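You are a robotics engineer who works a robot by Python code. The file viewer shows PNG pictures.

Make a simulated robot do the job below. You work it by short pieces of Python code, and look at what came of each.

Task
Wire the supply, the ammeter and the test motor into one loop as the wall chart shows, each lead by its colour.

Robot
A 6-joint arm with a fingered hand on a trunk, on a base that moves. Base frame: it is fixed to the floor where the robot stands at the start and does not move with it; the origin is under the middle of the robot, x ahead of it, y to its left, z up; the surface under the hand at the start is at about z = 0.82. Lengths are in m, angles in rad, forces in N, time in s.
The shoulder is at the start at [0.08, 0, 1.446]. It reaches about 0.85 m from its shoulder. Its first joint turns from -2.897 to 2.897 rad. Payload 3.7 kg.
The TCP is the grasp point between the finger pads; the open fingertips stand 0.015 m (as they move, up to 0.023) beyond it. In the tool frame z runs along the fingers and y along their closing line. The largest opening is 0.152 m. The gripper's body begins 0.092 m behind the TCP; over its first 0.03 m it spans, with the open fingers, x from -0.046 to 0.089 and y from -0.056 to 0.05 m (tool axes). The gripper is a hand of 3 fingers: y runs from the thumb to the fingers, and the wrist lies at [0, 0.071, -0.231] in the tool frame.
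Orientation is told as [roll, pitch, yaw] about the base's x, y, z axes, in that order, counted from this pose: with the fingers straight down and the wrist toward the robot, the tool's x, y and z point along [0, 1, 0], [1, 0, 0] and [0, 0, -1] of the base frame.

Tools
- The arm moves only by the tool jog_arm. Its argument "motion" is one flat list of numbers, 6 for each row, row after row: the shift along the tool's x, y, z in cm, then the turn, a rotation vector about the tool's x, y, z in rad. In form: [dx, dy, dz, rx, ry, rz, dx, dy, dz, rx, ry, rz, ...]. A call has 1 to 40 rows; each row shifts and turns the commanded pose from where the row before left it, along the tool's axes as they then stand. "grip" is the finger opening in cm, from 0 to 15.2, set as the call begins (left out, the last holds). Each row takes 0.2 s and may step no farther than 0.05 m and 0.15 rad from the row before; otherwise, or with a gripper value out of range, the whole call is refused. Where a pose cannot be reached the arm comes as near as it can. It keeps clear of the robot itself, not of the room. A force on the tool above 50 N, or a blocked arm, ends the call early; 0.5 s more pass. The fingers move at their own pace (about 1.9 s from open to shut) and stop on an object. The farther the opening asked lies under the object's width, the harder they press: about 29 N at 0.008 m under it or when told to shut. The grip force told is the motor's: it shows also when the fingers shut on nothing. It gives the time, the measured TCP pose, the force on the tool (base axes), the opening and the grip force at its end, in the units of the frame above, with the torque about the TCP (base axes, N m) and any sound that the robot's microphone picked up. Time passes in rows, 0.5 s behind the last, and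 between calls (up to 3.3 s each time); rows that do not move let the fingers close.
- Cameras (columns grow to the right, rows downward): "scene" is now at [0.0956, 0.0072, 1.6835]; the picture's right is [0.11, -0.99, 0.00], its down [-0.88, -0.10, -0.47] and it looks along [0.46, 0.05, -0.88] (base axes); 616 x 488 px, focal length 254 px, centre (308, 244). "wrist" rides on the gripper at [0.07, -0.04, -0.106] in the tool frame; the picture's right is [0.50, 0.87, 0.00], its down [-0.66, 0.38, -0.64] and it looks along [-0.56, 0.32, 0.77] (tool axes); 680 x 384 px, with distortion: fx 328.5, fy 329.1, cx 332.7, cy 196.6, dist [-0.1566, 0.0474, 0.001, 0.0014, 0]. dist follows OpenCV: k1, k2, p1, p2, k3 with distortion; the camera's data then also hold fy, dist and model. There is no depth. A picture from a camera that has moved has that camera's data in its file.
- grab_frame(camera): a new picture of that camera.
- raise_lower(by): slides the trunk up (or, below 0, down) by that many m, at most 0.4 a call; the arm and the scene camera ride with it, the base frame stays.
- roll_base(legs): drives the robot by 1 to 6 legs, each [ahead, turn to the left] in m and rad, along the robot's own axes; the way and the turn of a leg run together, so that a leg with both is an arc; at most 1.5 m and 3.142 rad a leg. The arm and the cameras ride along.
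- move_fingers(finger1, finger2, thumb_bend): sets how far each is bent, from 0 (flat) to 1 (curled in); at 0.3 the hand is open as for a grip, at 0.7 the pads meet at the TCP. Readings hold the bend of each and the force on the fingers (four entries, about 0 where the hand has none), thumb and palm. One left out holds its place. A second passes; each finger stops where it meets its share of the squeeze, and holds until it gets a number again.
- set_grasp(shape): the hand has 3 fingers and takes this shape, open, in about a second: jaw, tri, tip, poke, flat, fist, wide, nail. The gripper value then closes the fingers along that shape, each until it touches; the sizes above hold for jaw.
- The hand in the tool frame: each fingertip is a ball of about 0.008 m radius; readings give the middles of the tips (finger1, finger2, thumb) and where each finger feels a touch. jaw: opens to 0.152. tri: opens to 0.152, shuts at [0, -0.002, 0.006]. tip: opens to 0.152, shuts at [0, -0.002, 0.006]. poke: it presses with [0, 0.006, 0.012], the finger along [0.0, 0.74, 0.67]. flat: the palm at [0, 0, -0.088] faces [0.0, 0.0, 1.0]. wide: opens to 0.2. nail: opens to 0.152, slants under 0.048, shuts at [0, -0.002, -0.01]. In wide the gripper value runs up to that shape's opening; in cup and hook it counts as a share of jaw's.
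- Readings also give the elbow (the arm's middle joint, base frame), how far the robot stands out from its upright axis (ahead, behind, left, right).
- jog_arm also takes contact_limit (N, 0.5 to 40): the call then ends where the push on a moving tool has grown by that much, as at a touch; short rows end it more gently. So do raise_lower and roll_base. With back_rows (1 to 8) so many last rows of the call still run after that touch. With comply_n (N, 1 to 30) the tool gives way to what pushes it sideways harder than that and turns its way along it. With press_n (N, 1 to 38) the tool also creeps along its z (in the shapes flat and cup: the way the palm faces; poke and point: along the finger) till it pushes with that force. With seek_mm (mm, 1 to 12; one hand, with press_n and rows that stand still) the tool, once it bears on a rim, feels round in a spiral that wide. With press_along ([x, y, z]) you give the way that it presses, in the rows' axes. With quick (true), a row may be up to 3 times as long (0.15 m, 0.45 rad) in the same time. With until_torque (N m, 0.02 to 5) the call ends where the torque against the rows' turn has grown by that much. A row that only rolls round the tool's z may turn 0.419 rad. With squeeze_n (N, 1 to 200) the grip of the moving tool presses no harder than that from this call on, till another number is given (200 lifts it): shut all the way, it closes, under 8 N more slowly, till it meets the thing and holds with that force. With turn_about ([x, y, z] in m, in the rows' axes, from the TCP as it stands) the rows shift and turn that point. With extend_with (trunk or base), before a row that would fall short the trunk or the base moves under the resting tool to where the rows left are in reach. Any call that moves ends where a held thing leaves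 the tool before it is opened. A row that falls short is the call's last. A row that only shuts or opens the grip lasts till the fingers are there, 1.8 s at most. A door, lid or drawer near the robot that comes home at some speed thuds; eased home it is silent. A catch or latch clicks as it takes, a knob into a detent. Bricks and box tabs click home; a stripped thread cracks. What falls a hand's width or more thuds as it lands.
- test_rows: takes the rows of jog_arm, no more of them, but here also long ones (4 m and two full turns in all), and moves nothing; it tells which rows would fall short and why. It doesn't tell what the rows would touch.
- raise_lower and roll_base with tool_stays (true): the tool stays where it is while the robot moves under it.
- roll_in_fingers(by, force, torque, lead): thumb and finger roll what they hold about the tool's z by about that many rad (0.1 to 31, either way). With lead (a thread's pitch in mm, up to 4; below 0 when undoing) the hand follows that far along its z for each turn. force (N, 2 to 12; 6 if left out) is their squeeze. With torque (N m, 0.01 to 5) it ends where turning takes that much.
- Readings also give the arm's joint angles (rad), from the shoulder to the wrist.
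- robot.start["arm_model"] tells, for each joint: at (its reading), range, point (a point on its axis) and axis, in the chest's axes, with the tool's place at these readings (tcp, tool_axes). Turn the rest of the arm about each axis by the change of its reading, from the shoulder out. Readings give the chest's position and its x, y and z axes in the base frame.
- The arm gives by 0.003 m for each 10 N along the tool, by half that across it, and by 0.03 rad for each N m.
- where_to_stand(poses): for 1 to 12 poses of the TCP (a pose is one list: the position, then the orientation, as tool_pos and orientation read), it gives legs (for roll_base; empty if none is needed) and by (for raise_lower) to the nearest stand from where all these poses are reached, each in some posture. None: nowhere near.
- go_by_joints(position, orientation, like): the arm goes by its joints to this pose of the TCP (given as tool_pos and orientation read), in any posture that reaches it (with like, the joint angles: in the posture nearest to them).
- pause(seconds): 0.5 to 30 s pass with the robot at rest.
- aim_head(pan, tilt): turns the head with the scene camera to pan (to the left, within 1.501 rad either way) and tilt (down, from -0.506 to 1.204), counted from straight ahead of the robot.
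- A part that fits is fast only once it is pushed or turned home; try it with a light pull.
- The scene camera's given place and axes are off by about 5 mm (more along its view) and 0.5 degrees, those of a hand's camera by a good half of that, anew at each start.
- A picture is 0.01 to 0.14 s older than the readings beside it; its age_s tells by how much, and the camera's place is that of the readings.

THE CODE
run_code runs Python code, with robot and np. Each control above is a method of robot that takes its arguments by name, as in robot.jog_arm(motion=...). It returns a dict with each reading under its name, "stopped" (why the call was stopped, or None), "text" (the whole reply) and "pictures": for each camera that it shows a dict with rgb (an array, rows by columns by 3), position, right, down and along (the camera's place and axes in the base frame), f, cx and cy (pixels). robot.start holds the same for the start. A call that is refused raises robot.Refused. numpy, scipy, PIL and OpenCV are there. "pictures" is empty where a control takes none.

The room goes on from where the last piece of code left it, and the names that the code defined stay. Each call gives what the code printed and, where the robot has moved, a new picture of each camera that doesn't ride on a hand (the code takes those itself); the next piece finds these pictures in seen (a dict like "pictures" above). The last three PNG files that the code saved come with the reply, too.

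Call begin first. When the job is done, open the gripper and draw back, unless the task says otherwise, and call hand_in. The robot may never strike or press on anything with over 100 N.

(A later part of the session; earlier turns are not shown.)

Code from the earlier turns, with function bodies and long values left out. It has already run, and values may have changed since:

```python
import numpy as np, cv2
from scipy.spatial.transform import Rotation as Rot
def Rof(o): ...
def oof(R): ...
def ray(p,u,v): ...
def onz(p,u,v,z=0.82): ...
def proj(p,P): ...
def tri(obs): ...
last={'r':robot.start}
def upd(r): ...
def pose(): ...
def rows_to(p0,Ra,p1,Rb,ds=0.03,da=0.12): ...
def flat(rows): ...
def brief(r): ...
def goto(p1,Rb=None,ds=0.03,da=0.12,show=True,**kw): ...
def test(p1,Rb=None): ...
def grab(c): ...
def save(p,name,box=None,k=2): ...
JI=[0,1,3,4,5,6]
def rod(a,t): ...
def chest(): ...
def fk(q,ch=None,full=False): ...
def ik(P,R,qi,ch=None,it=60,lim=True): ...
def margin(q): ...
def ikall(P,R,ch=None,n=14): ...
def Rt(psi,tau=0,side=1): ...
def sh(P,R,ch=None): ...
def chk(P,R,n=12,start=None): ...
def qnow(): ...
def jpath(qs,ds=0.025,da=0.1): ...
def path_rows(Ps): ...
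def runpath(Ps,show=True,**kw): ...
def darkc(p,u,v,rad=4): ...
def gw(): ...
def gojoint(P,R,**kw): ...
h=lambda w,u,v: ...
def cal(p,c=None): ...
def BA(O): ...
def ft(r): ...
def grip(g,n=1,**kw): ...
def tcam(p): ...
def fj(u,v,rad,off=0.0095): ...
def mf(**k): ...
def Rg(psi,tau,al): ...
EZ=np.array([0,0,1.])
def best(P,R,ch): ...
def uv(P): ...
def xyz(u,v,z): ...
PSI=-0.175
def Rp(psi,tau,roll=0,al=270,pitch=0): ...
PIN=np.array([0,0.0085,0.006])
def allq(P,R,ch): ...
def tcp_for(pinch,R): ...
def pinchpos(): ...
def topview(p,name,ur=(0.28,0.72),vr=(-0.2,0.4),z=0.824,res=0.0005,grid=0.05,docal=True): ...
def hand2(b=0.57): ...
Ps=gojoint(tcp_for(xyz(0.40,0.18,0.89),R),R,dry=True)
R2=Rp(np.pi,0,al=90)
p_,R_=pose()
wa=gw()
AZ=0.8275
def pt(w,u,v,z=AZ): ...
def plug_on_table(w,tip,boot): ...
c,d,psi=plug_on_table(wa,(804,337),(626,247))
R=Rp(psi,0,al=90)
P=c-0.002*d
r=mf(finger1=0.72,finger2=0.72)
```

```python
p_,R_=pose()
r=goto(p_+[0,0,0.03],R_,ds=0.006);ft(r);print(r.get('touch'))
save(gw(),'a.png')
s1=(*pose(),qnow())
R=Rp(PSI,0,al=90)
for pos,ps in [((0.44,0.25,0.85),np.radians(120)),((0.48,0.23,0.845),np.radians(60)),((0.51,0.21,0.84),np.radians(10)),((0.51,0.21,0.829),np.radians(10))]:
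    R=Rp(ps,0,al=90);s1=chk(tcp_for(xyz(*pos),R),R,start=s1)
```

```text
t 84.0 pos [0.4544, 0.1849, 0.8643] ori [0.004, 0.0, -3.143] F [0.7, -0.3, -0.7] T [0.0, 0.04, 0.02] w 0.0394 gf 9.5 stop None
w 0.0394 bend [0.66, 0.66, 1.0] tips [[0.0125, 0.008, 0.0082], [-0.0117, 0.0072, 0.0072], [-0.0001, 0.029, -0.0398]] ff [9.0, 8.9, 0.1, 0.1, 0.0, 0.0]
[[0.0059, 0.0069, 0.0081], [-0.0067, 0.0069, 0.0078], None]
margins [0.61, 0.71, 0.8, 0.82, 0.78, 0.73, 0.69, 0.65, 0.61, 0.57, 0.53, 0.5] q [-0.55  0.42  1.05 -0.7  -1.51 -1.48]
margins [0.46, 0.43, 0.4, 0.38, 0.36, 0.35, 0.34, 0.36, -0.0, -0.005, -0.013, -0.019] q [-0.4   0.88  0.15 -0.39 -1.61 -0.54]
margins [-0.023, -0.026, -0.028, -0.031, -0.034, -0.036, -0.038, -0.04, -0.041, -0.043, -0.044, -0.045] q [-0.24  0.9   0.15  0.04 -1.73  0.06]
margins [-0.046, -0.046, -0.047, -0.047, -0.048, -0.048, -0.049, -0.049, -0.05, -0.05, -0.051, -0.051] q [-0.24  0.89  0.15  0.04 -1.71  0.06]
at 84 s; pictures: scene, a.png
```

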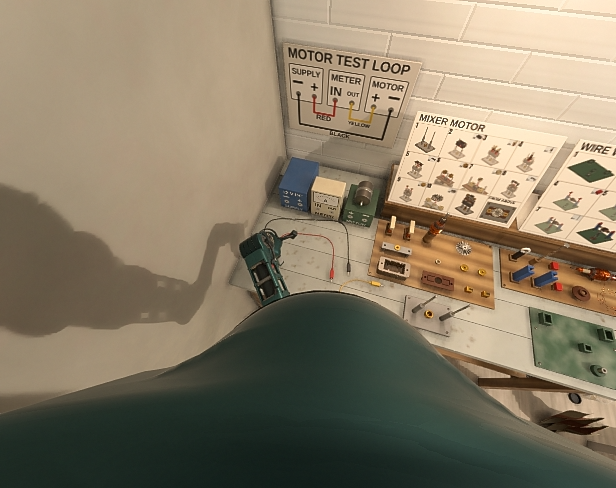

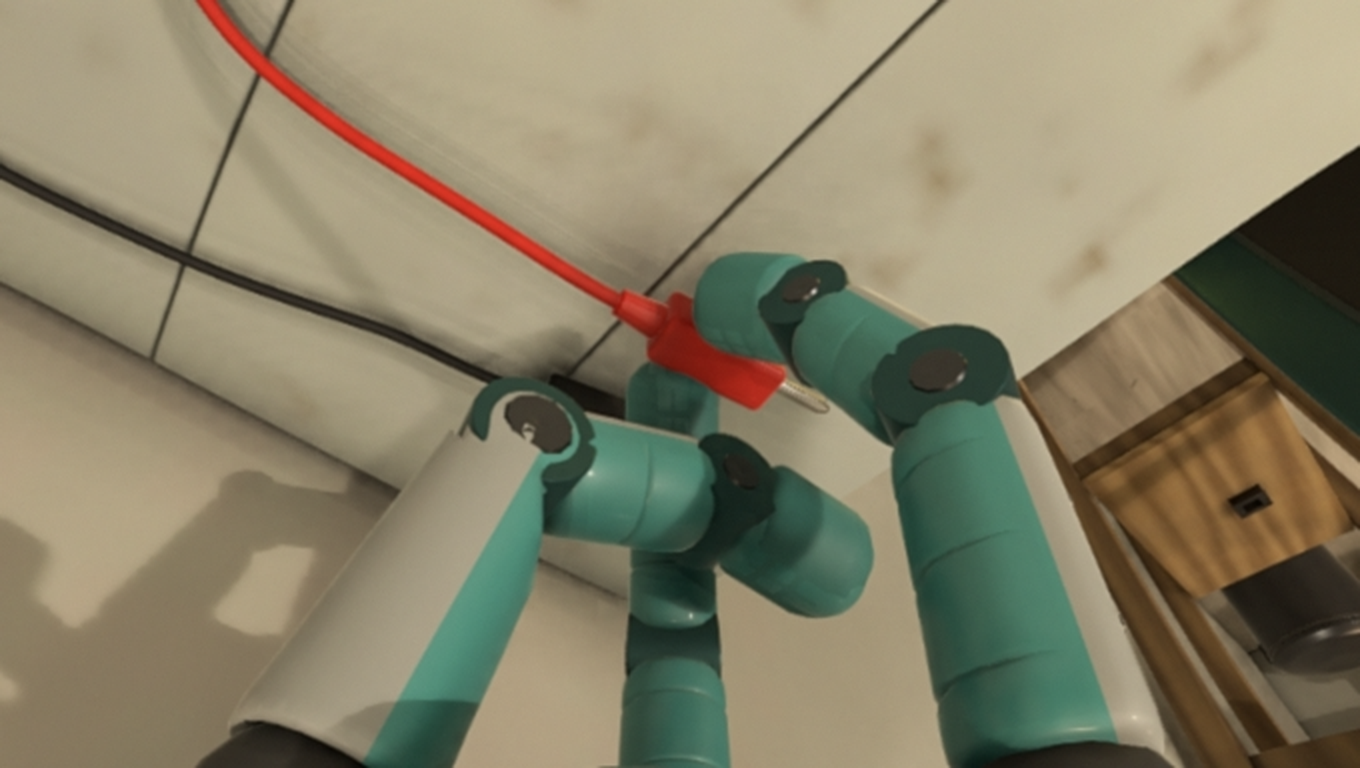

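```python
s1=(*pose(),qnow());WP=[]
for pos,ps in [((0.40,0.23,0.855),130),((0.42,0.22,0.85),75),((0.44,0.22,0.842),25),((0.44,0.22,0.829),25)]:
    R=Rp(np.radians(ps),0,al=90);s1=chk(tcp_for(xyz(*pos),R),R,start=s1);WP.append(s1)
for w in WP[:2]: r=goto(w[0],w[1],ds=0.012,da=0.08,contact_limit=6)
ft(r);save(gw(),'a.png')
```

```text
margins [0.59, 0.67, 0.75, 0.82, 0.78, 0.74, 0.7, 0.66, 0.62, 0.58, 0.54, 0.5] q [-0.58  0.23  1.36 -0.69 -1.51 -1.67]
margins [0.45, 0.41, 0.37, 0.33, 0.3, 0.26, 0.23, 0.2, 0.17, 0.14, 0.12, 0.1] q [-0.49  0.46  0.98 -0.52 -1.91 -0.88]
margins [0.08, 0.07, 0.06, 0.05, 0.05, 0.05, 0.05, 0.06, 0.07, 0.08, 0.1, 0.12] q [-0.36  0.7   0.5  -0.05 -1.89 -0.08]
margins [0.13, 0.14, 0.15, 0.17, 0.18, 0.2, 0.23, -0.0, -0.001, -0.001, -0.002, -0.002] q [-0.36  0.8   0.24 -0.05 -1.72 -0.07]
t 86.7 pos [0.4403, 0.1515, 0.8625] ori [-0.008, -0.001, 2.272] F [-0.1, 0.3, 0.2] T [-0.02, 0.0, 0.01] w 0.0394 gf 8.7 stop None
t 89.8 pos [0.449, 0.1354, 0.8559] ori [0.003, 0.0, 1.313] F [-0.2, 0.6, 0.4] T [0.04, 0.02, 0.02] w 0.0394 gf 9.5 stop None
w 0.0394 bend [0.66, 0.66, 1.0] tips [[0.0125, 0.008, 0.0082], [-0.0117, 0.0072, 0.0072], [-0.0001, 0.029, -0.0398]] ff [8.9, 9.0, 0.0, 0.0, 0.0, 0.0]
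at 90 s; pictures: scene, a.png
```

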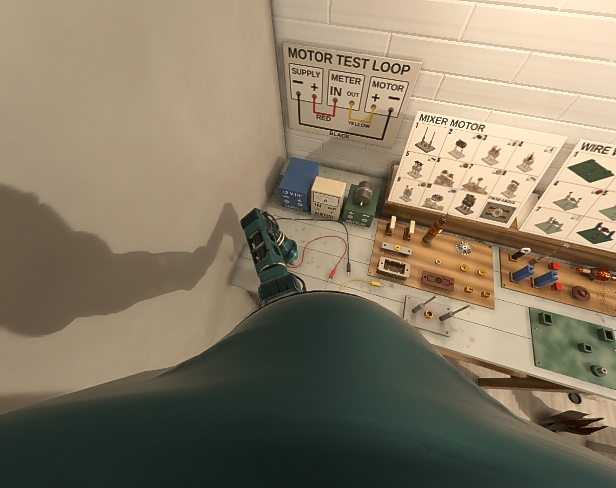

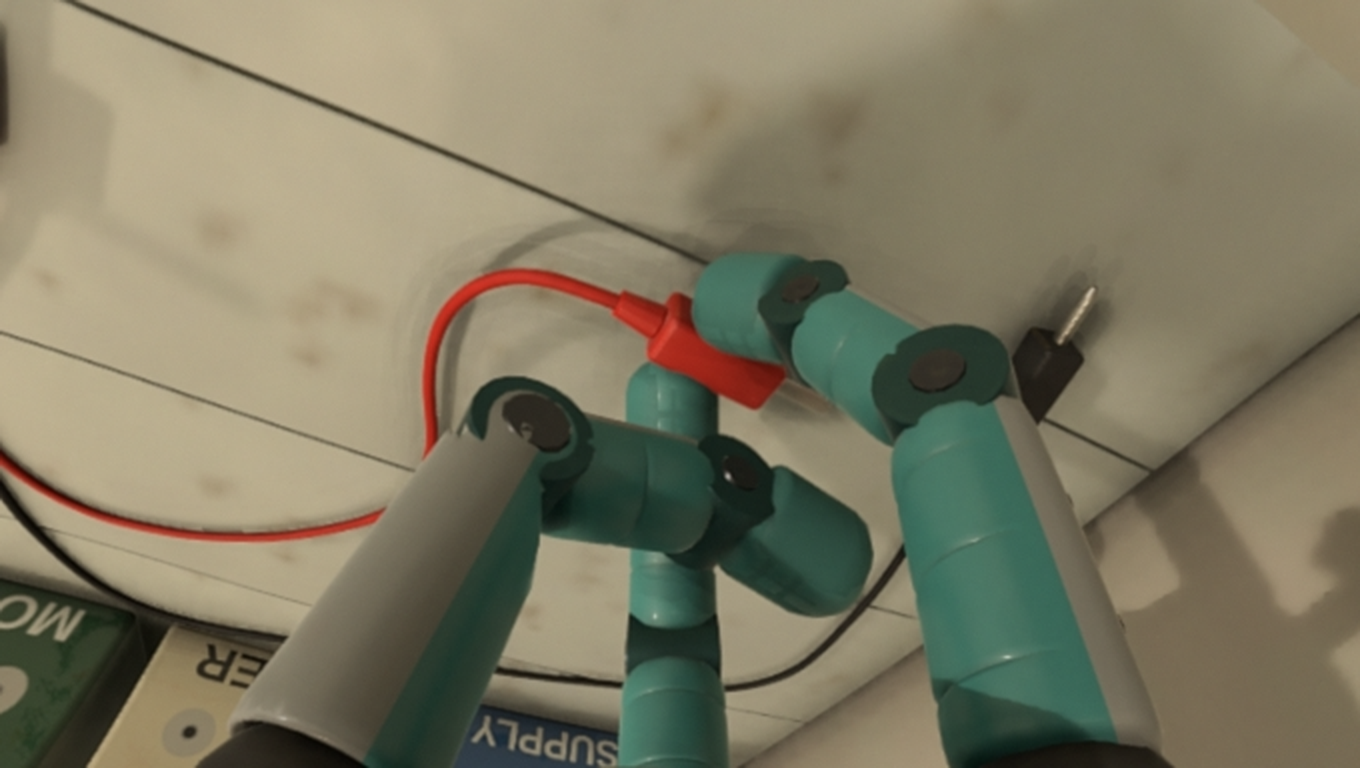

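```python
R=Rp(np.radians(22),0,al=90)
s1=chk(tcp_for(xyz(0.43,0.215,0.842),R),R);chk(tcp_for(xyz(0.43,0.215,0.829),R),R,start=s1)
r=goto(s1[0],R,ds=0.012,da=0.08,contact_limit=6)
r=goto(tcp_for(xyz(0.43,0.215,0.829),R),R,ds=0.002,contact_limit=2)
save(gw(),'a.png')
r=mf(finger1=0.635,finger2=0.635)
r=mf(finger1=0.56,finger2=0.56)
wa=gw();save(wa,'b.png')
```

```text
margins [0.08, 0.06, 0.05, 0.04, 0.03, 0.02, 0.02, 0.02, 0.02, 0.02, 0.02, 0.03] q [-0.35  0.62  0.66 -0.02 -1.98 -0.03]
margins [0.04, 0.04, 0.05, 0.06, 0.07, 0.08, 0.09, 0.09, 0.1, 0.11, 0.12, 0.13] q [-0.35  0.67  0.51 -0.02 -1.87 -0.03]
t 92.6 pos [0.4544, 0.133, 0.8463] ori [0.001, -0.003, 0.379] F [-0.3, -0.5, -1.8] T [-0.01, -0.03, 0.01] w 0.0393 gf 9.3 stop None
t 94.4 pos [0.4531, 0.1335, 0.8372] ori [-0.002, -0.002, 0.389] F [0.3, -0.7, -0.6] T [-0.01, 0.02, 0.01] w 0.0394 gf 9.6 stop stopped in row 6: the force on the tool changed by as much as was asked; the commanded pose now lies on the row's line, as far along as the tool got
w 0.0388 bend [0.62, 0.62, 1.0] tips [[0.0201, 0.0106, 0.0074], [-0.0192, 0.0108, 0.007], [-0.0001, 0.029, -0.0398]] ff [0.2, 0.3, 0.1, 0.0, 0.0, 0.0]
w 0.041 bend [0.56, 0.56, 0.99] tips [[0.0309, 0.0165, 0.0061], [-0.0299, 0.0184, 0.0063], [-0.0001, 0.029, -0.0398]] ff [0.1, 0.0, 0.0, 0.0, 0.1, 0.0]
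at 96 s; pictures: scene, a.png, b.png
```

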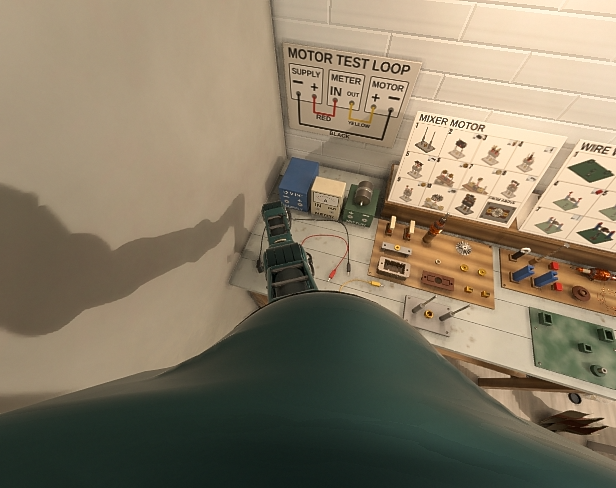

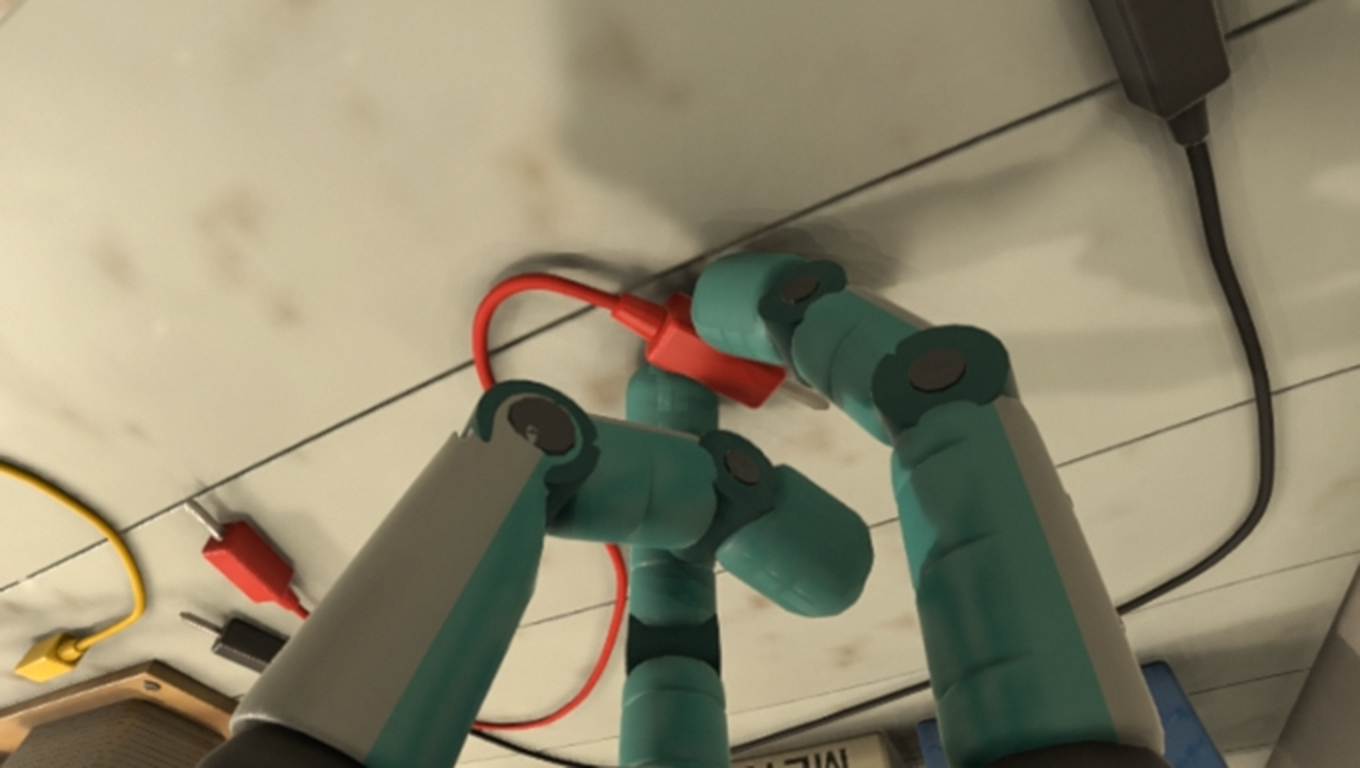

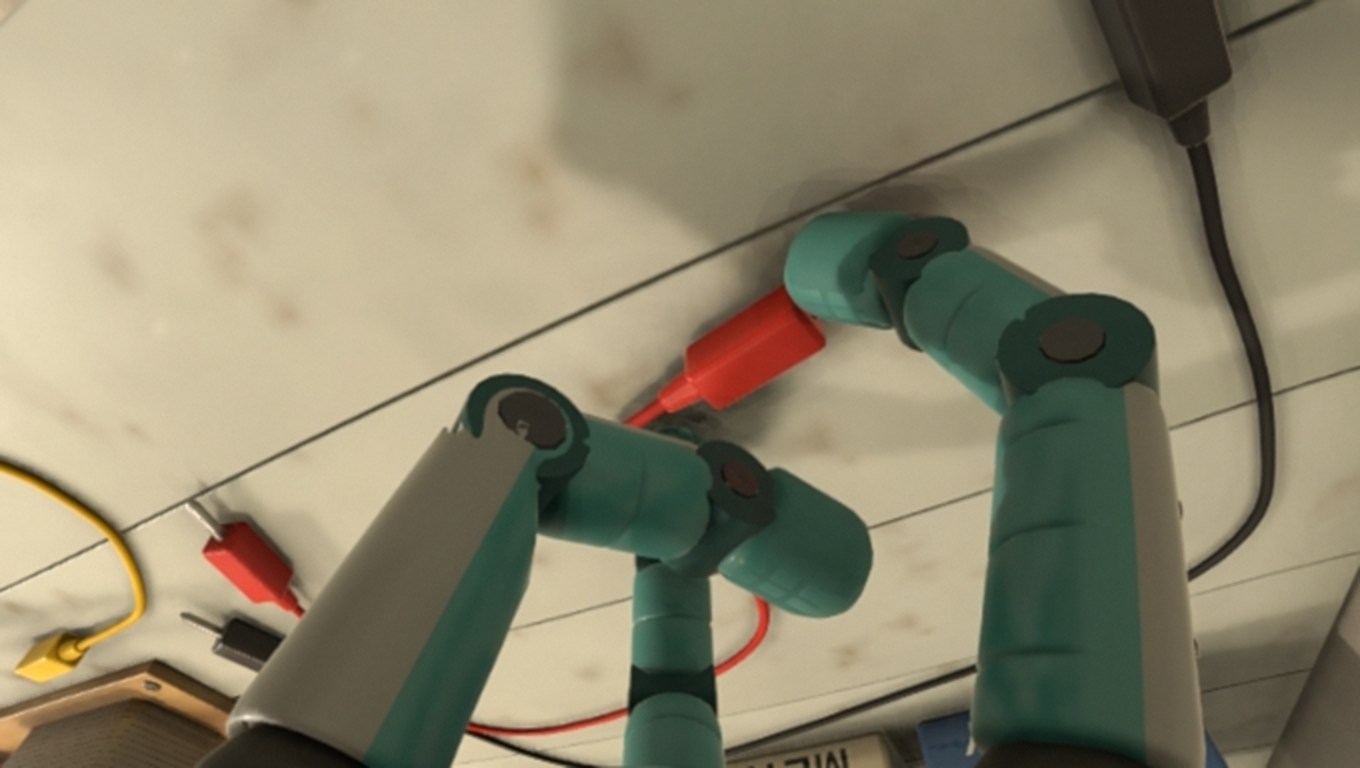

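```python
p_,R_=pose()
goto(p_+[0,0,0.012],R_,ds=0.004)
R=Rp(np.radians(75),0,al=90)
s1=chk(p_+[0.0,-0.02,0.025],R)
goto(s1[0],R)
R=Rp(np.radians(130),0,al=90)
s1=chk(p_+[0.0,-0.05,0.09],R)
goto(s1[0],R)
wa=gw();save(wa,'a.png');topview(wa,'b.png',(0.30,0.70),(-0.05,0.4))
```

```text
t 97.5 pos [0.4517, 0.1337, 0.8498] ori [-0.004, -0.002, 0.389] F [-0.5, 0.0, -0.2] T [0.02, 0.01, 0.01] w 0.0409 gf 0.0 stop None
margins [0.0, -0.002, -0.003, -0.004, -0.003, -0.002, 0.0, 0.01, 0.02, 0.04, 0.06, 0.08] q [-0.44  0.43  1.06 -0.55 -1.93 -0.95]
t 99.6 pos [0.4524, 0.1122, 0.8621] ori [0.007, 0.002, 1.302] F [0.5, 0.4, -0.5] T [0.0, -0.04, 0.02] w 0.041 gf 0.0 stop None
margins [0.09, 0.1, 0.12, 0.14, 0.17, 0.2, 0.23, 0.26, 0.29, 0.33, 0.36, 0.4] q [-0.4   0.18  1.69 -0.66 -1.61 -1.98]
t 101.9 pos [0.4547, 0.0847, 0.9284] ori [-0.007, 0.005, 2.273] F [0.6, -0.6, -0.2] T [0.0, -0.06, -0.02] w 0.0414 gf 0.2 stop None
at 102 s; pictures: scene, a.png, b.png
```

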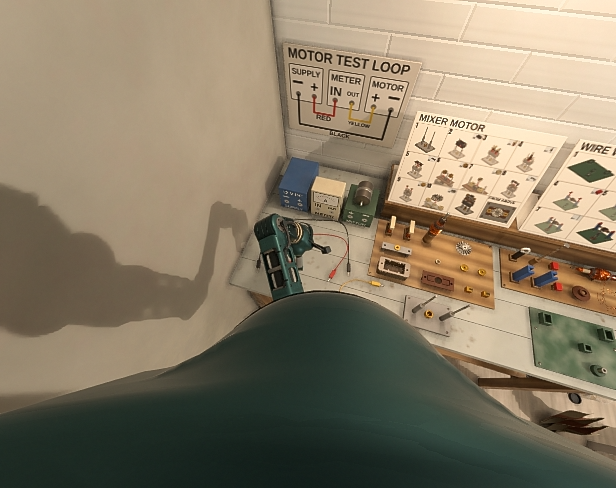

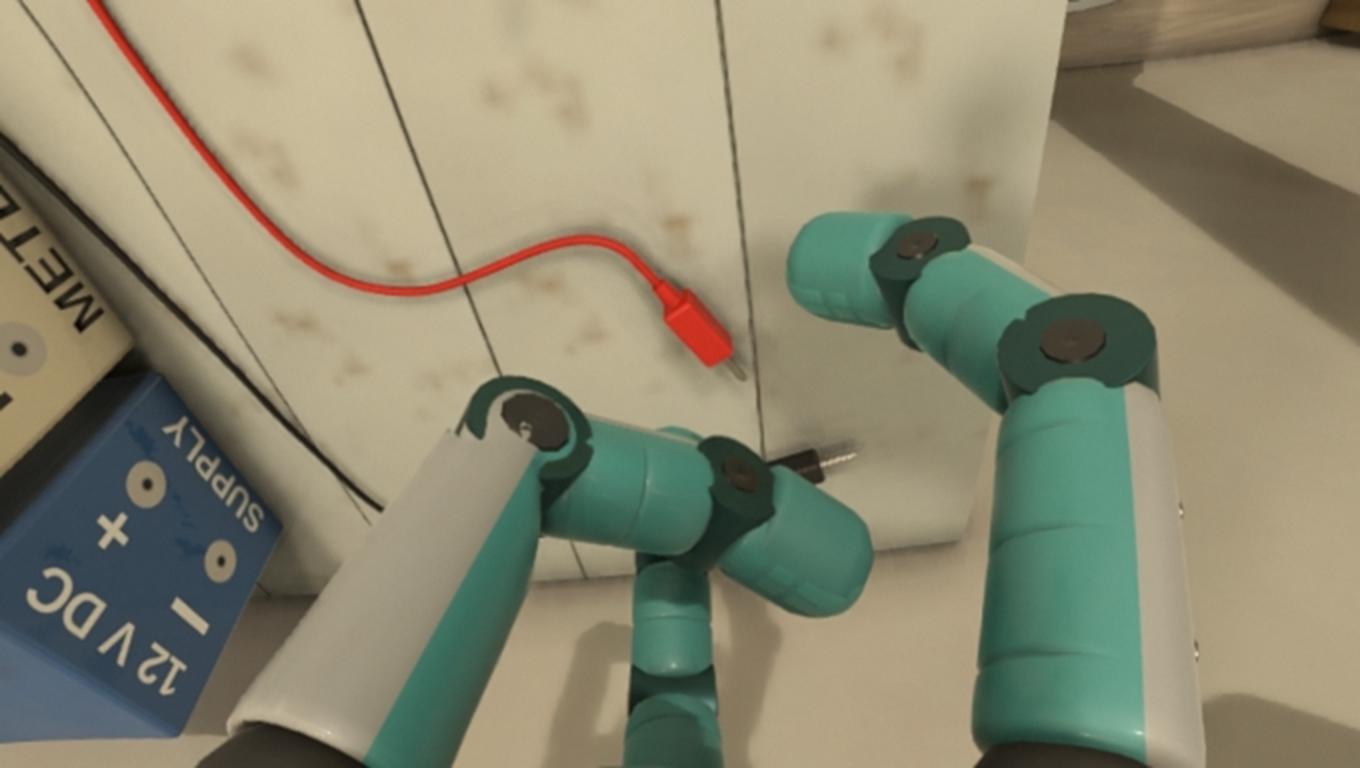

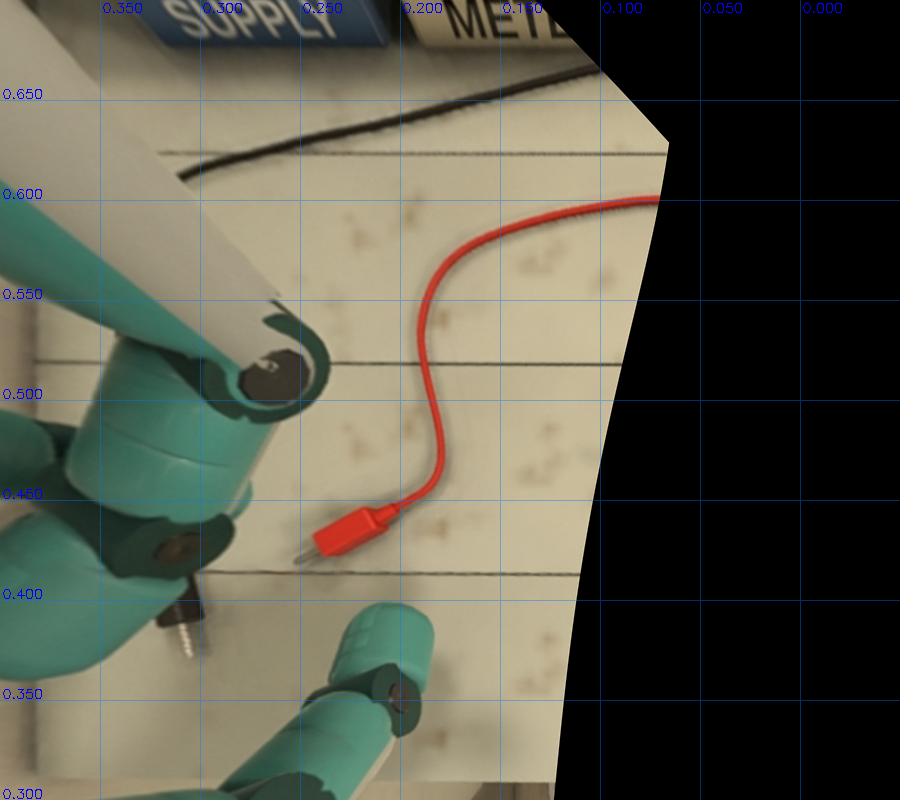

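```python
c,d,psi=plug_on_table(wa,(745,379),(660,285))
def follow(wps,q,ch=None,n=8,verbose=True):
    mm=[];mx=0;qs=[q]
    for (pa,Ra),(pb,Rb) in zip(wps[:-1],wps[1:]):
        rv=Rot.from_matrix(Ra.T@Rb).as_rotvec();m=9
        for k in range(1,n+1):
            qn,e=ik(pa+(pb-pa)*k/n,Ra@Rot.from_rotvec(rv*k/n).as_matrix(),q,ch)
            mx=max(mx,np.abs(qn-q).max());q=qn;m=min(m,margin(q) if e==0 else -e)
        mm.append(round(float(m),2));qs.append(q)
    if verbose:print('  margins',mm,'maxstep',round(mx,2),[np.round(x[JI],1).tolist() for x in qs])
    return min(mm),qs
def W(pinch,psi,tau,roll=0,al=270):
    R=Rp(psi,tau,roll,al);return (tcp_for(pinch,R),R)
for dz in [0,-0.05,-0.1,-0.15]:
    ch=(np.array([0,0,1.4456+dz]),np.eye(3));print(dz)
    wps=[W(c,psi,0.6),W(c+0.04*EZ,psi,0.6),W(xyz(0.52,0.24,0.865),1.0,0.6),W(xyz(0.60,0.237,0.863),PSI,0.6),W(xyz(0.663,0.237,0.863),PSI,0.6)]
    for q in ikall(*wps[0],ch): follow(wps,q,ch)
```

```text
len 0.05560052773526488 centre [0.4337 0.2218 0.8275] psi 1.8941371385480716
0
-0.05
  margins [0.12, 0.2, -0.45, -0.66] maxstep 0.66 [[0.1, 0.6, 0.4, 1.1, -1.8, 1.0], [0.1, 0.5, 0.9, 1.2, -1.9, 1.3], [0.0, 0.2, 1.3, 1.3, -1.0, 1.7], [-0.5, 0.5, 1.0, -1.2, -0.7, 3.0], [-0.6, 0.9, 0.2, -1.8, -0.7, 3.0]]
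-0.1
  margins [0.05, 0.14, -0.35, -0.4] maxstep 0.44 [[0.1, 0.5, 0.9, 1.2, -1.9, 1.3], [0.1, 0.5, 1.1, 1.3, -2.0, 1.5], [0.0, 0.2, 1.5, 1.2, -1.1, 1.9], [-0.5, 0.4, 1.3, -0.9, -0.8, 3.0], [-0.4, 0.6, 1.0, -1.0, -0.7, 3.0]]
-0.15
  margins [0.0, 0.09, -0.29, -0.31] maxstep 0.34 [[0.1, 0.5, 1.2, 1.3, -2.0, 1.5], [0.1, 0.5, 1.3, 1.4, -2.0, 1.7], [0.0, 0.2, 1.7, 1.1, -1.2, 2.1], [-0.4, 0.4, 1.5, -0.8, -0.9, 3.0], [-0.4, 0.6, 1.2, -0.8, -0.7, 3.0]]
at 102 s; pictures: none, as the robot has not moved
```

```python
for dz in [0,-0.05,-0.1]:
    ch=(np.array([0,0,1.4456+dz]),np.eye(3));print(dz)
    wps=[W(c,psi,0.72,0,30),W(c+0.04*EZ,psi,0.72,0,30),W(xyz(0.52,0.24,0.865),1.0,0.72,0,30),W(xyz(0.60,0.237,0.863),PSI,0.72,0,30),W(xyz(0.663,0.237,0.863),PSI,0.72,0,30)]
    for q in ikall(*wps[0],ch): follow(wps,q,ch)
ch=(np.array([0,0,1.4456-0.06]),np.eye(3))
qa=[q for q in ikall(*W(xyz(0.50,0.23,0.87),0.9,0.6),ch) if q[4]>0][0]
qb=[q for q in ikall(*W(xyz(0.60,0.237,0.87),PSI,0.6),ch) if q[4]>0][0]
print(qa,qb)
for t in np.linspace(0,1,7):
    p_,R_=fk(qa+(qb-qa)*t,ch);dd=R_@np.array([0,-np.cos(.6),np.sin(.6)])
    print(uv(p_+R_@PIN),dd,R_[:,0])
```

```text
0
-0.05
  margins [-0.03, -0.02, 0.21, 0.72] maxstep 0.17 [[-0.1, 0.8, 0.4, 0.1, -1.8, -1.0], [-0.1, 0.6, 0.8, 0.1, -2.0, -1.0], [-0.0, 0.5, 1.1, 0.6, -1.9, -0.1], [-0.2, 0.4, 1.2, 0.5, -1.1, 1.1], [-0.2, 0.6, 0.8, 0.6, -1.0, 1.0]]
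-0.1
Traceback (most recent call last):
  File "code32", line 8, in <module>
    qb=[q for q in ikall(*W(xyz(0.60,0.237,0.87),PSI,0.6),ch) if q[4]>0][0]
       ~~~~~~~~~~~~~~~~~~~~~~~~~~~~~~~~~~~~~~~~~~~~~~~~~~~~~~~~~~~~~~~~~^^^
IndexError: list index out of range
at 102 s; pictures: none, as the robot has not moved
```

```python
def ikall(P,R,ch=None,n=None):
    out=[]
    for q5 in (-2.3,-0.8,0.8,2.3):
      for q6 in (-1.2,0.5):
        for q7 in (-2,0,2):
          q,e=ik(np.array(P,float),R,np.array([0,0.4,0,1.1,q5,q6,q7]),ch,25,lim=False)
          q=(q+np.pi)%(2*np.pi)-np.pi
          if e==0 and margin(q)>=0 and q[3]>0.15 and not any(np.abs(q-o).max()<0.05 for o in out): out.append(q)
    return out
for dz in (-0.04,-0.06,-0.08):
  ch=(np.array([0,0,1.4456+dz]),np.eye(3));print(dz)
  print(allq(*W(c,psi,0.6),ch));print(allq(*W(xyz(0.663,0.237,0.863),PSI,0.6),ch))
ch=(np.array([0,0,1.4456-0.06]),np.eye(3))
qa=[q for q in ikall(*W(xyz(0.50,0.23,0.87),0.9,0.6),ch) if q[4]>0][0]
qb=[q for q in ikall(*W(xyz(0.60,0.237,0.87),PSI,0.6),ch) if q[4]>0][0]
print(qa,qb)
for t in np.linspace(0,1,7):
    p_,R_=fk(qa+(qb-qa)*t,ch);dd=R_@np.array([0,-np.cos(.6),np.sin(.6)])
    print(uv(p_+R_@PIN),dd,R_[:,0])
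```

```text
-0.04
[]
[(0.58, [-0.3, 0.6, 0.6, -1.6, -0.5, -1.3]), (0.47, [-0.3, 0.6, 0.6, 1.5, 0.5, 1.8])]
-0.06
[(0.19, [0.1, 0.6, 0.6, 1.2, -1.8, 1.1])]
[(0.76, [-0.3, 0.6, 0.8, -1.4, -0.5, -1.6]), (0.46, [-0.3, 0.6, 0.8, 1.7, 0.5, 1.5])]
-0.08
[(0.14, [0.1, 0.5, 0.8, 1.2, -1.9, 1.2])]
[(0.89, [-0.3, 0.5, 0.9, -1.2, -0.5, -1.8]), (0.44, [-0.3, 0.5, 0.9, 1.9, 0.5, 1.3])]
[ 0.016   0.1161  0.      1.5092  1.1955 -0.9632  1.8376] [-0.4106  0.3287  0.      1.2077  1.9972  0.6243  1.2373]
[0.5  0.23 0.87] [ 0.6216  0.7833 -0.    ] [ 0.7833 -0.6216  0.    ]
[0.549  0.2538 0.8983] [0.725  0.6727 0.1482] [ 0.6745 -0.7369  0.0449]
[0.5884 0.2638 0.9192] [0.8161 0.5223 0.2472] [ 0.5295 -0.8473  0.042 ]
[0.6161 0.2629 0.9271] [0.8944 0.3464 0.2831] [ 0.3584 -0.9335  0.01  ]
[0.6291 0.2554 0.9198] [0.9546 0.1615 0.2503] [ 0.173  -0.9846 -0.0245]
[0.6245 0.2456 0.899 ] [ 0.9883 -0.0162  0.1519] [-0.0111 -0.9993 -0.0345]
[0.6   0.237 0.87 ] [ 0.9847 -0.1741 -0.    ] [-0.1741 -0.9847 -0.    ]
at 102 s; pictures: none, as the robot has not moved
```

```python
HB=np.array([[0.046,0.05,-0.1],[-0.046,0.05,-0.1],[0.089,-0.056,-0.1],[-0.046,-0.056,-0.1],[0.055,0.03,-0.04],[-0.055,0.03,-0.04],[0,0.071,-0.231]])
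def sweep(Ps):
    tips=np.array(last['r']['fingertips'])
    T=np.array([uv(x) for P_,R_ in Ps for x in P_+tips@R_.T]);B=np.array([uv(x) for P_,R_ in Ps for x in P_+HB[:-1]@R_.T]);Wr=np.array([uv(P_+R_@HB[-1]) for P_,R_ in Ps])
    print('tips',T.min(0),T.max(0),'| body',B.min(0),B.max(0),'| wrist',Wr.min(0),Wr.max(0))
def pickq(P,R,sign=None,ch=None):
    cs=ikall(P,R,ch)
    if sign: cs=[q for q in cs if q[4]*sign>0]
    return min(cs,key=lambda x:np.abs(x-qnow()).sum())
R=Rp(psi,0.6)
qh=pickq(*W(c+0.10*EZ,psi-0.3,0.6),1)
Ps=jpath([qnow(),qh]);sweep(Ps);print(qh)
print(robot.test_rows(motion=flat(path_rows(Ps)[:40]))['text'],len(Ps))
```

```text
tips [0.4005 0.1488 0.8865] [0.5372 0.2886 0.972 ] | body [0.3532 0.0573 0.9122] [0.5354 0.2811 1.0519] | wrist [0.3771 0.0401 1.0878] [0.4702 0.2065 1.1581]
[ 0.1055  0.2888  0.      1.2597  1.2934 -1.6888  1.5146]
every row is in reach
fingertips at the last pose, as now bent (base frame): [[0.523, 0.133, 0.913], [0.467, 0.12, 0.895], [0.491, 0.097, 0.941]] 45
at 102 s; pictures: scene
```

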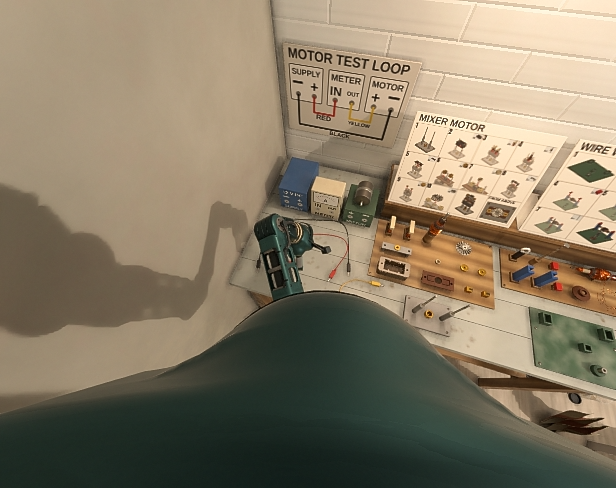

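```python
runpath(Ps)
r=upd(robot.raise_lower(by=-0.06));brief(r);print(r['joint angles'],r['chest position'])
s1=chk(*W(c+0.03*EZ,psi,0.6));goto(s1[0],s1[1])
print(qnow(),last['r']['chest position'])
wa=gw();save(wa,'a.png');topview(wa,'b.png',(0.39,0.48),(0.16,0.28),z=AZ,res=0.00015,grid=0.01);
```

```text
t 111.6 pos [0.4655, 0.1454, 0.937] ori [-0.009, 0.597, -1.548] F [0.7, -0.3, 0.9] T [0.0, -0.01, 0.02] w 0.041 gf 0.0 stop None
t 112.9 pos [0.464, 0.1459, 0.8759] ori [-0.005, 0.597, -1.548] F [0.4, -0.4, -0.4] T [-0.01, -0.01, -0.02] w 0.041 gf 0.1 stop None
[0.108, 0.293, 0.0, 1.253, 1.29, -1.695, 1.517] [-0.0003, -0.0002, 1.3849]
margins [0.3, 0.28, 0.26, 0.24, 0.22, 0.21, 0.19, 0.18, 0.16, 0.15, 0.13, 0.12] q [ 0.07  0.51  0.86  1.21 -1.89  1.26]
t 113.9 pos [0.4644, 0.1464, 0.8671] ori [-0.001, 0.603, -1.244] F [0.9, -0.2, -0.3] T [0.05, -0.01, 0.0] w 0.0408 gf 0.1 stop None
[ 0.072  0.511  0.     0.853  1.208 -1.888  1.253] [0.0002, -0.0001, 1.3848]
at 114 s; pictures: scene, a.png, b.png
```

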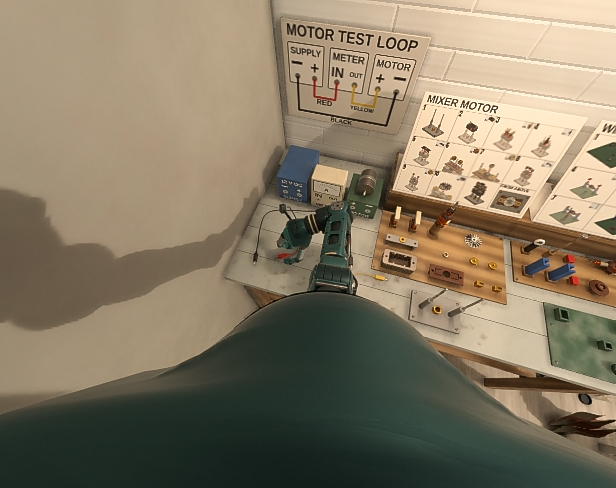

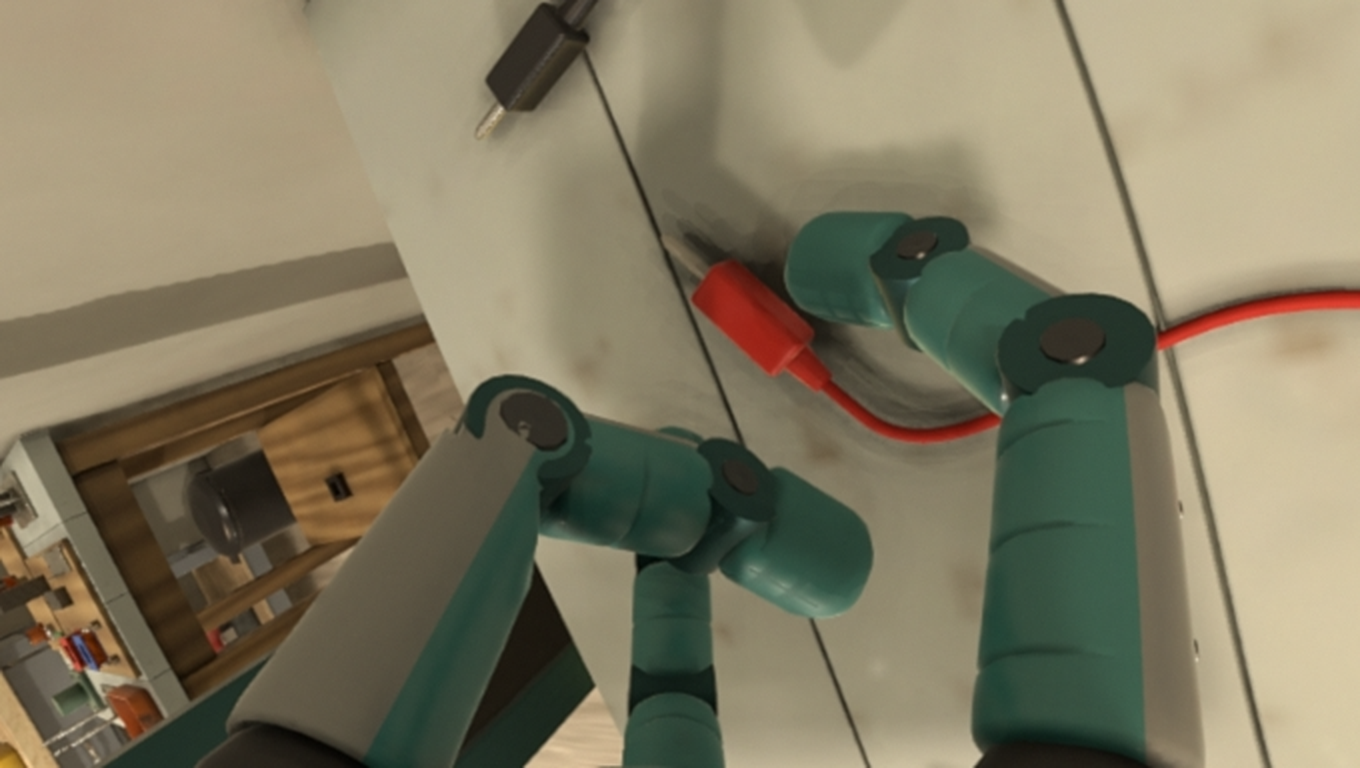

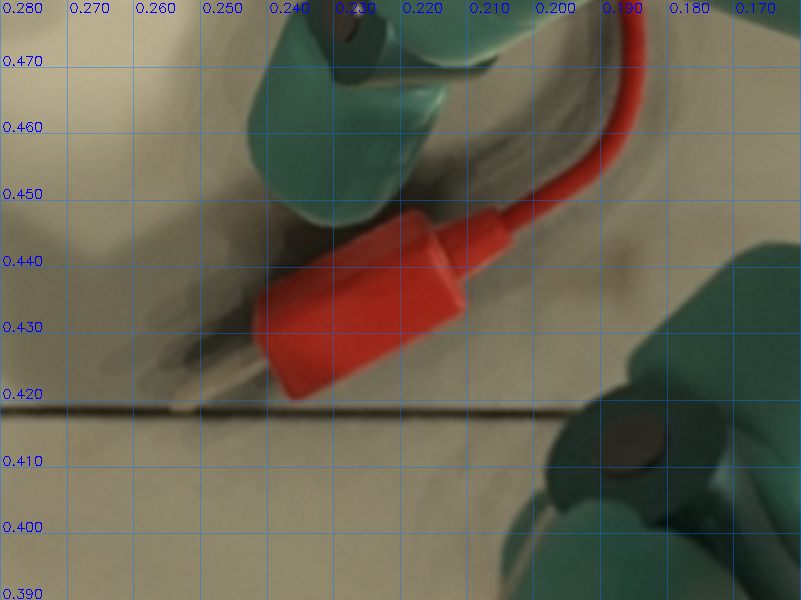

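```python
PIN=np.array([0,0.0072,0.008])
c,d,psi=plug_on_table(wa,(664,235),(824,384))
def settle(P,R,tol=0.0007,n=3,**kw):
    r=goto(P,R,**kw)
    for i in range(n):
        p_,R_=pose()
        if r['stopped'] or np.linalg.norm(p_-P)<tol:break
        r=goto(P,R,**kw)
    return r
def at(c,z): return np.array([c[0],c[1],z])
g=c-0.002*d
settle(*W(at(g,0.840),psi,0.6),ds=0.005,contact_limit=3)
mf(finger1=0.62,finger2=0.62)
r=goto(*W(at(g,0.829),psi,0.6),ds=0.001,contact_limit=1.5);print(uv(pinchpos()))
wb=gw();save(wb,'a.png')
```

```text
len 0.056604209208992055 centre [0.4349 0.2258 0.8275] psi 1.883424666880813
t 115.0 pos [0.4683, 0.1459, 0.85] ori [-0.003, 0.603, -1.263] F [-0.1, 0.6, 0.1] T [-0.01, 0.0, 0.03] w 0.0409 gf 0.0 stop None
t 115.7 pos [0.4673, 0.1465, 0.8513] ori [-0.005, 0.603, -1.265] F [-0.2, -0.1, -0.1] T [-0.03, 0.02, 0.0] w 0.0411 gf 0.0 stop None
t 116.4 pos [0.4684, 0.1473, 0.8507] ori [0.006, 0.593, -1.253] F [0.3, -0.1, -0.2] T [-0.01, -0.03, -0.01] w 0.0411 gf 0.0 stop None
t 117.1 pos [0.4681, 0.1447, 0.8505] ori [0.008, 0.601, -1.249] F [-0.3, 0.7, 0.2] T [0.0, -0.01, 0.01] w 0.0411 gf 0.1 stop None
w 0.0381 bend [0.62, 0.62, 1.0] tips [[0.0209, 0.0117, 0.0064], [-0.0196, 0.0118, 0.0061], [-0.0001, 0.029, -0.0398]] ff [0.1, 0.0, 0.1, 0.1, 0.0, 0.0]
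t 120.8 pos [0.4669, 0.1462, 0.8418] ori [0.002, 0.6, -1.258] F [-0.3, 0.0, -0.9] T [-0.02, 0.01, -0.01] w 0.0381 gf 0.5 stop stopped in row 11: the force on the tool changed by as much as was asked; the commanded pose now lies on the row's line, as far along as the tool got
[0.435  0.224  0.8311]
at 121 s; pictures: scene, a.png
```

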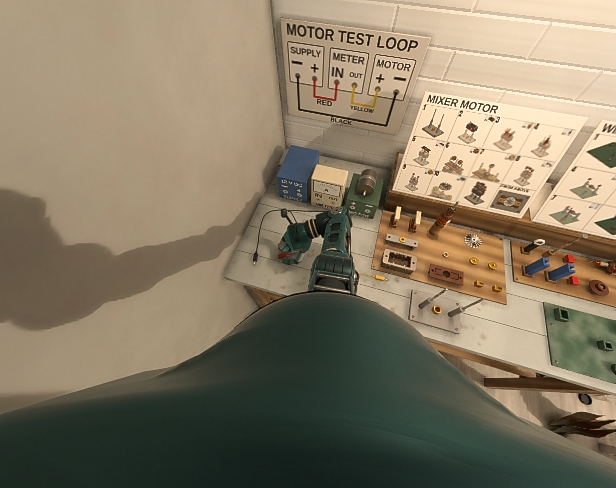

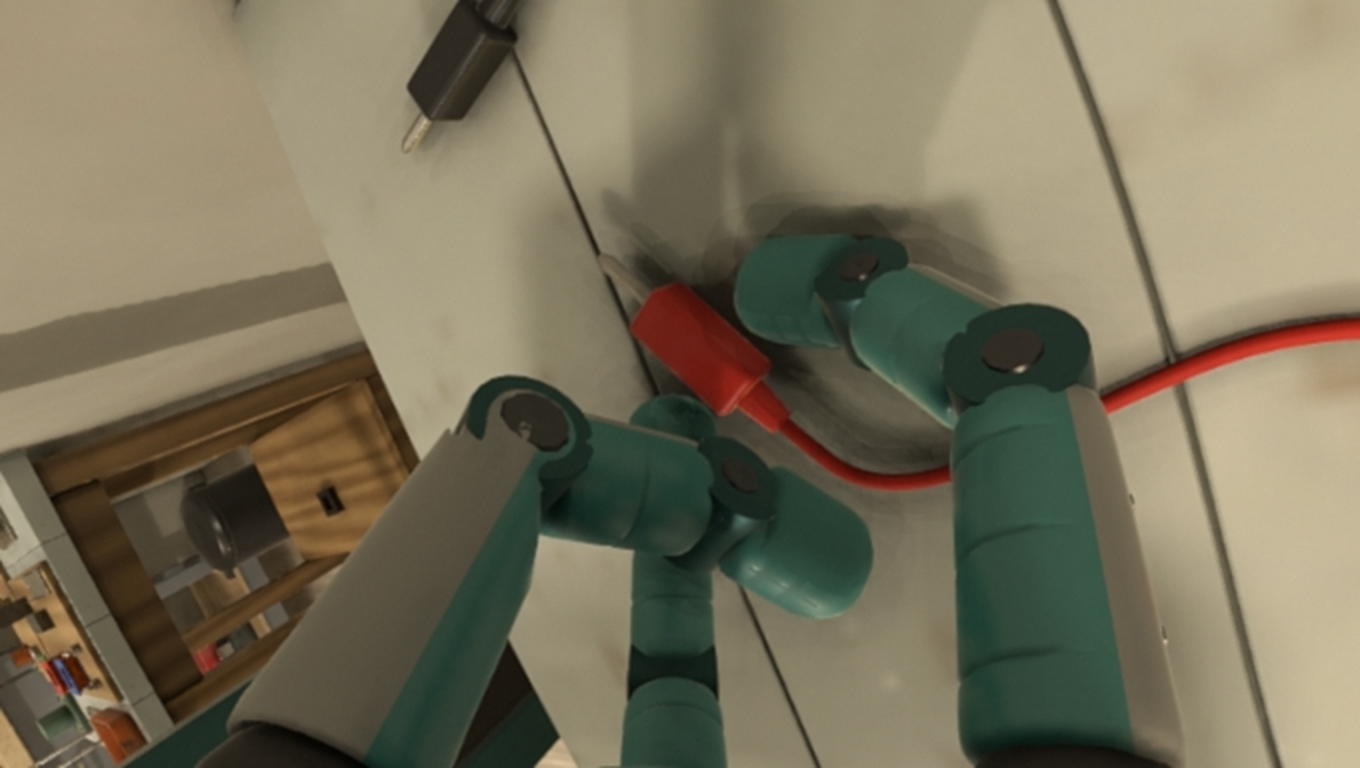

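```python
def shift(dv,ds=0.002,show=True,extra=None,**kw):
    p_,R_=pose();dv=np.array(dv,float);n=int(max(1,np.ceil(np.linalg.norm(dv)/ds-1e-6)))
    rows=[list(R_.T@dv/n*100)+[0,0,0]]*n+(extra or [])
    r=upd(robot.jog_arm(motion=flat(rows),**kw))
    if show:brief(r)
    return r
r=mf(finger1=0.645,finger2=0.645)
shift([0,0,-0.003],ds=0.0007,contact_limit=1.5);print(uv(pinchpos()))
r=mf(finger1=0.74,finger2=0.74);print(r.get('touch'));brief(r)
wb=gw();save(wb,'a.png')
r=shift([0,0,0.03],ds=0.005);ft(r);print(r.get('touch'))
wc=gw();save(wc,'b.png',(250,90,450,250),6)
```

```text
w 0.038 bend [0.64, 0.64, 0.99] tips [[0.017, 0.0101, 0.0061], [-0.0162, 0.0082, 0.0059], [-0.0001, 0.029, -0.0398]] ff [0.0, 0.0, 0.0, 0.1, 0.1, 0.0]
t 123.2 pos [0.4686, 0.1469, 0.8412] ori [0.001, 0.601, -1.258] F [1.4, 0.5, 1.3] T [0.0, -0.07, 0.0] w 0.0383 gf 0.9 stop stopped in row 5: the force on the tool changed by as much as was asked; the commanded pose now lies on the row's line, as far along as the tool got
[0.4365 0.225  0.8305]
w 0.0388 bend [0.65, 0.69, 1.0] tips [[0.0139, 0.008, 0.0071], [-0.0101, 0.0063, 0.0055], [-0.0001, 0.029, -0.0398]] ff [10.3, 9.7, 0.1, 0.0, 0.0, 0.1]
[[0.0089, 0.009, 0.0066], [-0.0042, 0.0064, 0.0065], None]
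t 124.2 pos [0.4674, 0.1469, 0.84] ori [0.0, 0.601, -1.258] F [-0.3, 0.4, 0.3] T [0.0, 0.04, 0.01] w 0.0388 gf 9.7 stop None
t 125.8 pos [0.4675, 0.1466, 0.8701] ori [0.0, 0.601, -1.258] F [-0.2, 0.3, 0.5] T [-0.01, 0.04, -0.03] w 0.0394 gf 9.0 stop None
w 0.0394 bend [0.65, 0.69, 1.0] tips [[0.0146, 0.0094, 0.008], [-0.0094, 0.0047, 0.0063], [0.0001, 0.0288, -0.0413]] ff [9.1, 9.0, 0.0, 0.0, 0.0, 0.0]
[[0.009, 0.0079, 0.0072], [-0.004, 0.0056, 0.006], None]
at 126 s; pictures: scene, a.png, b.png
```

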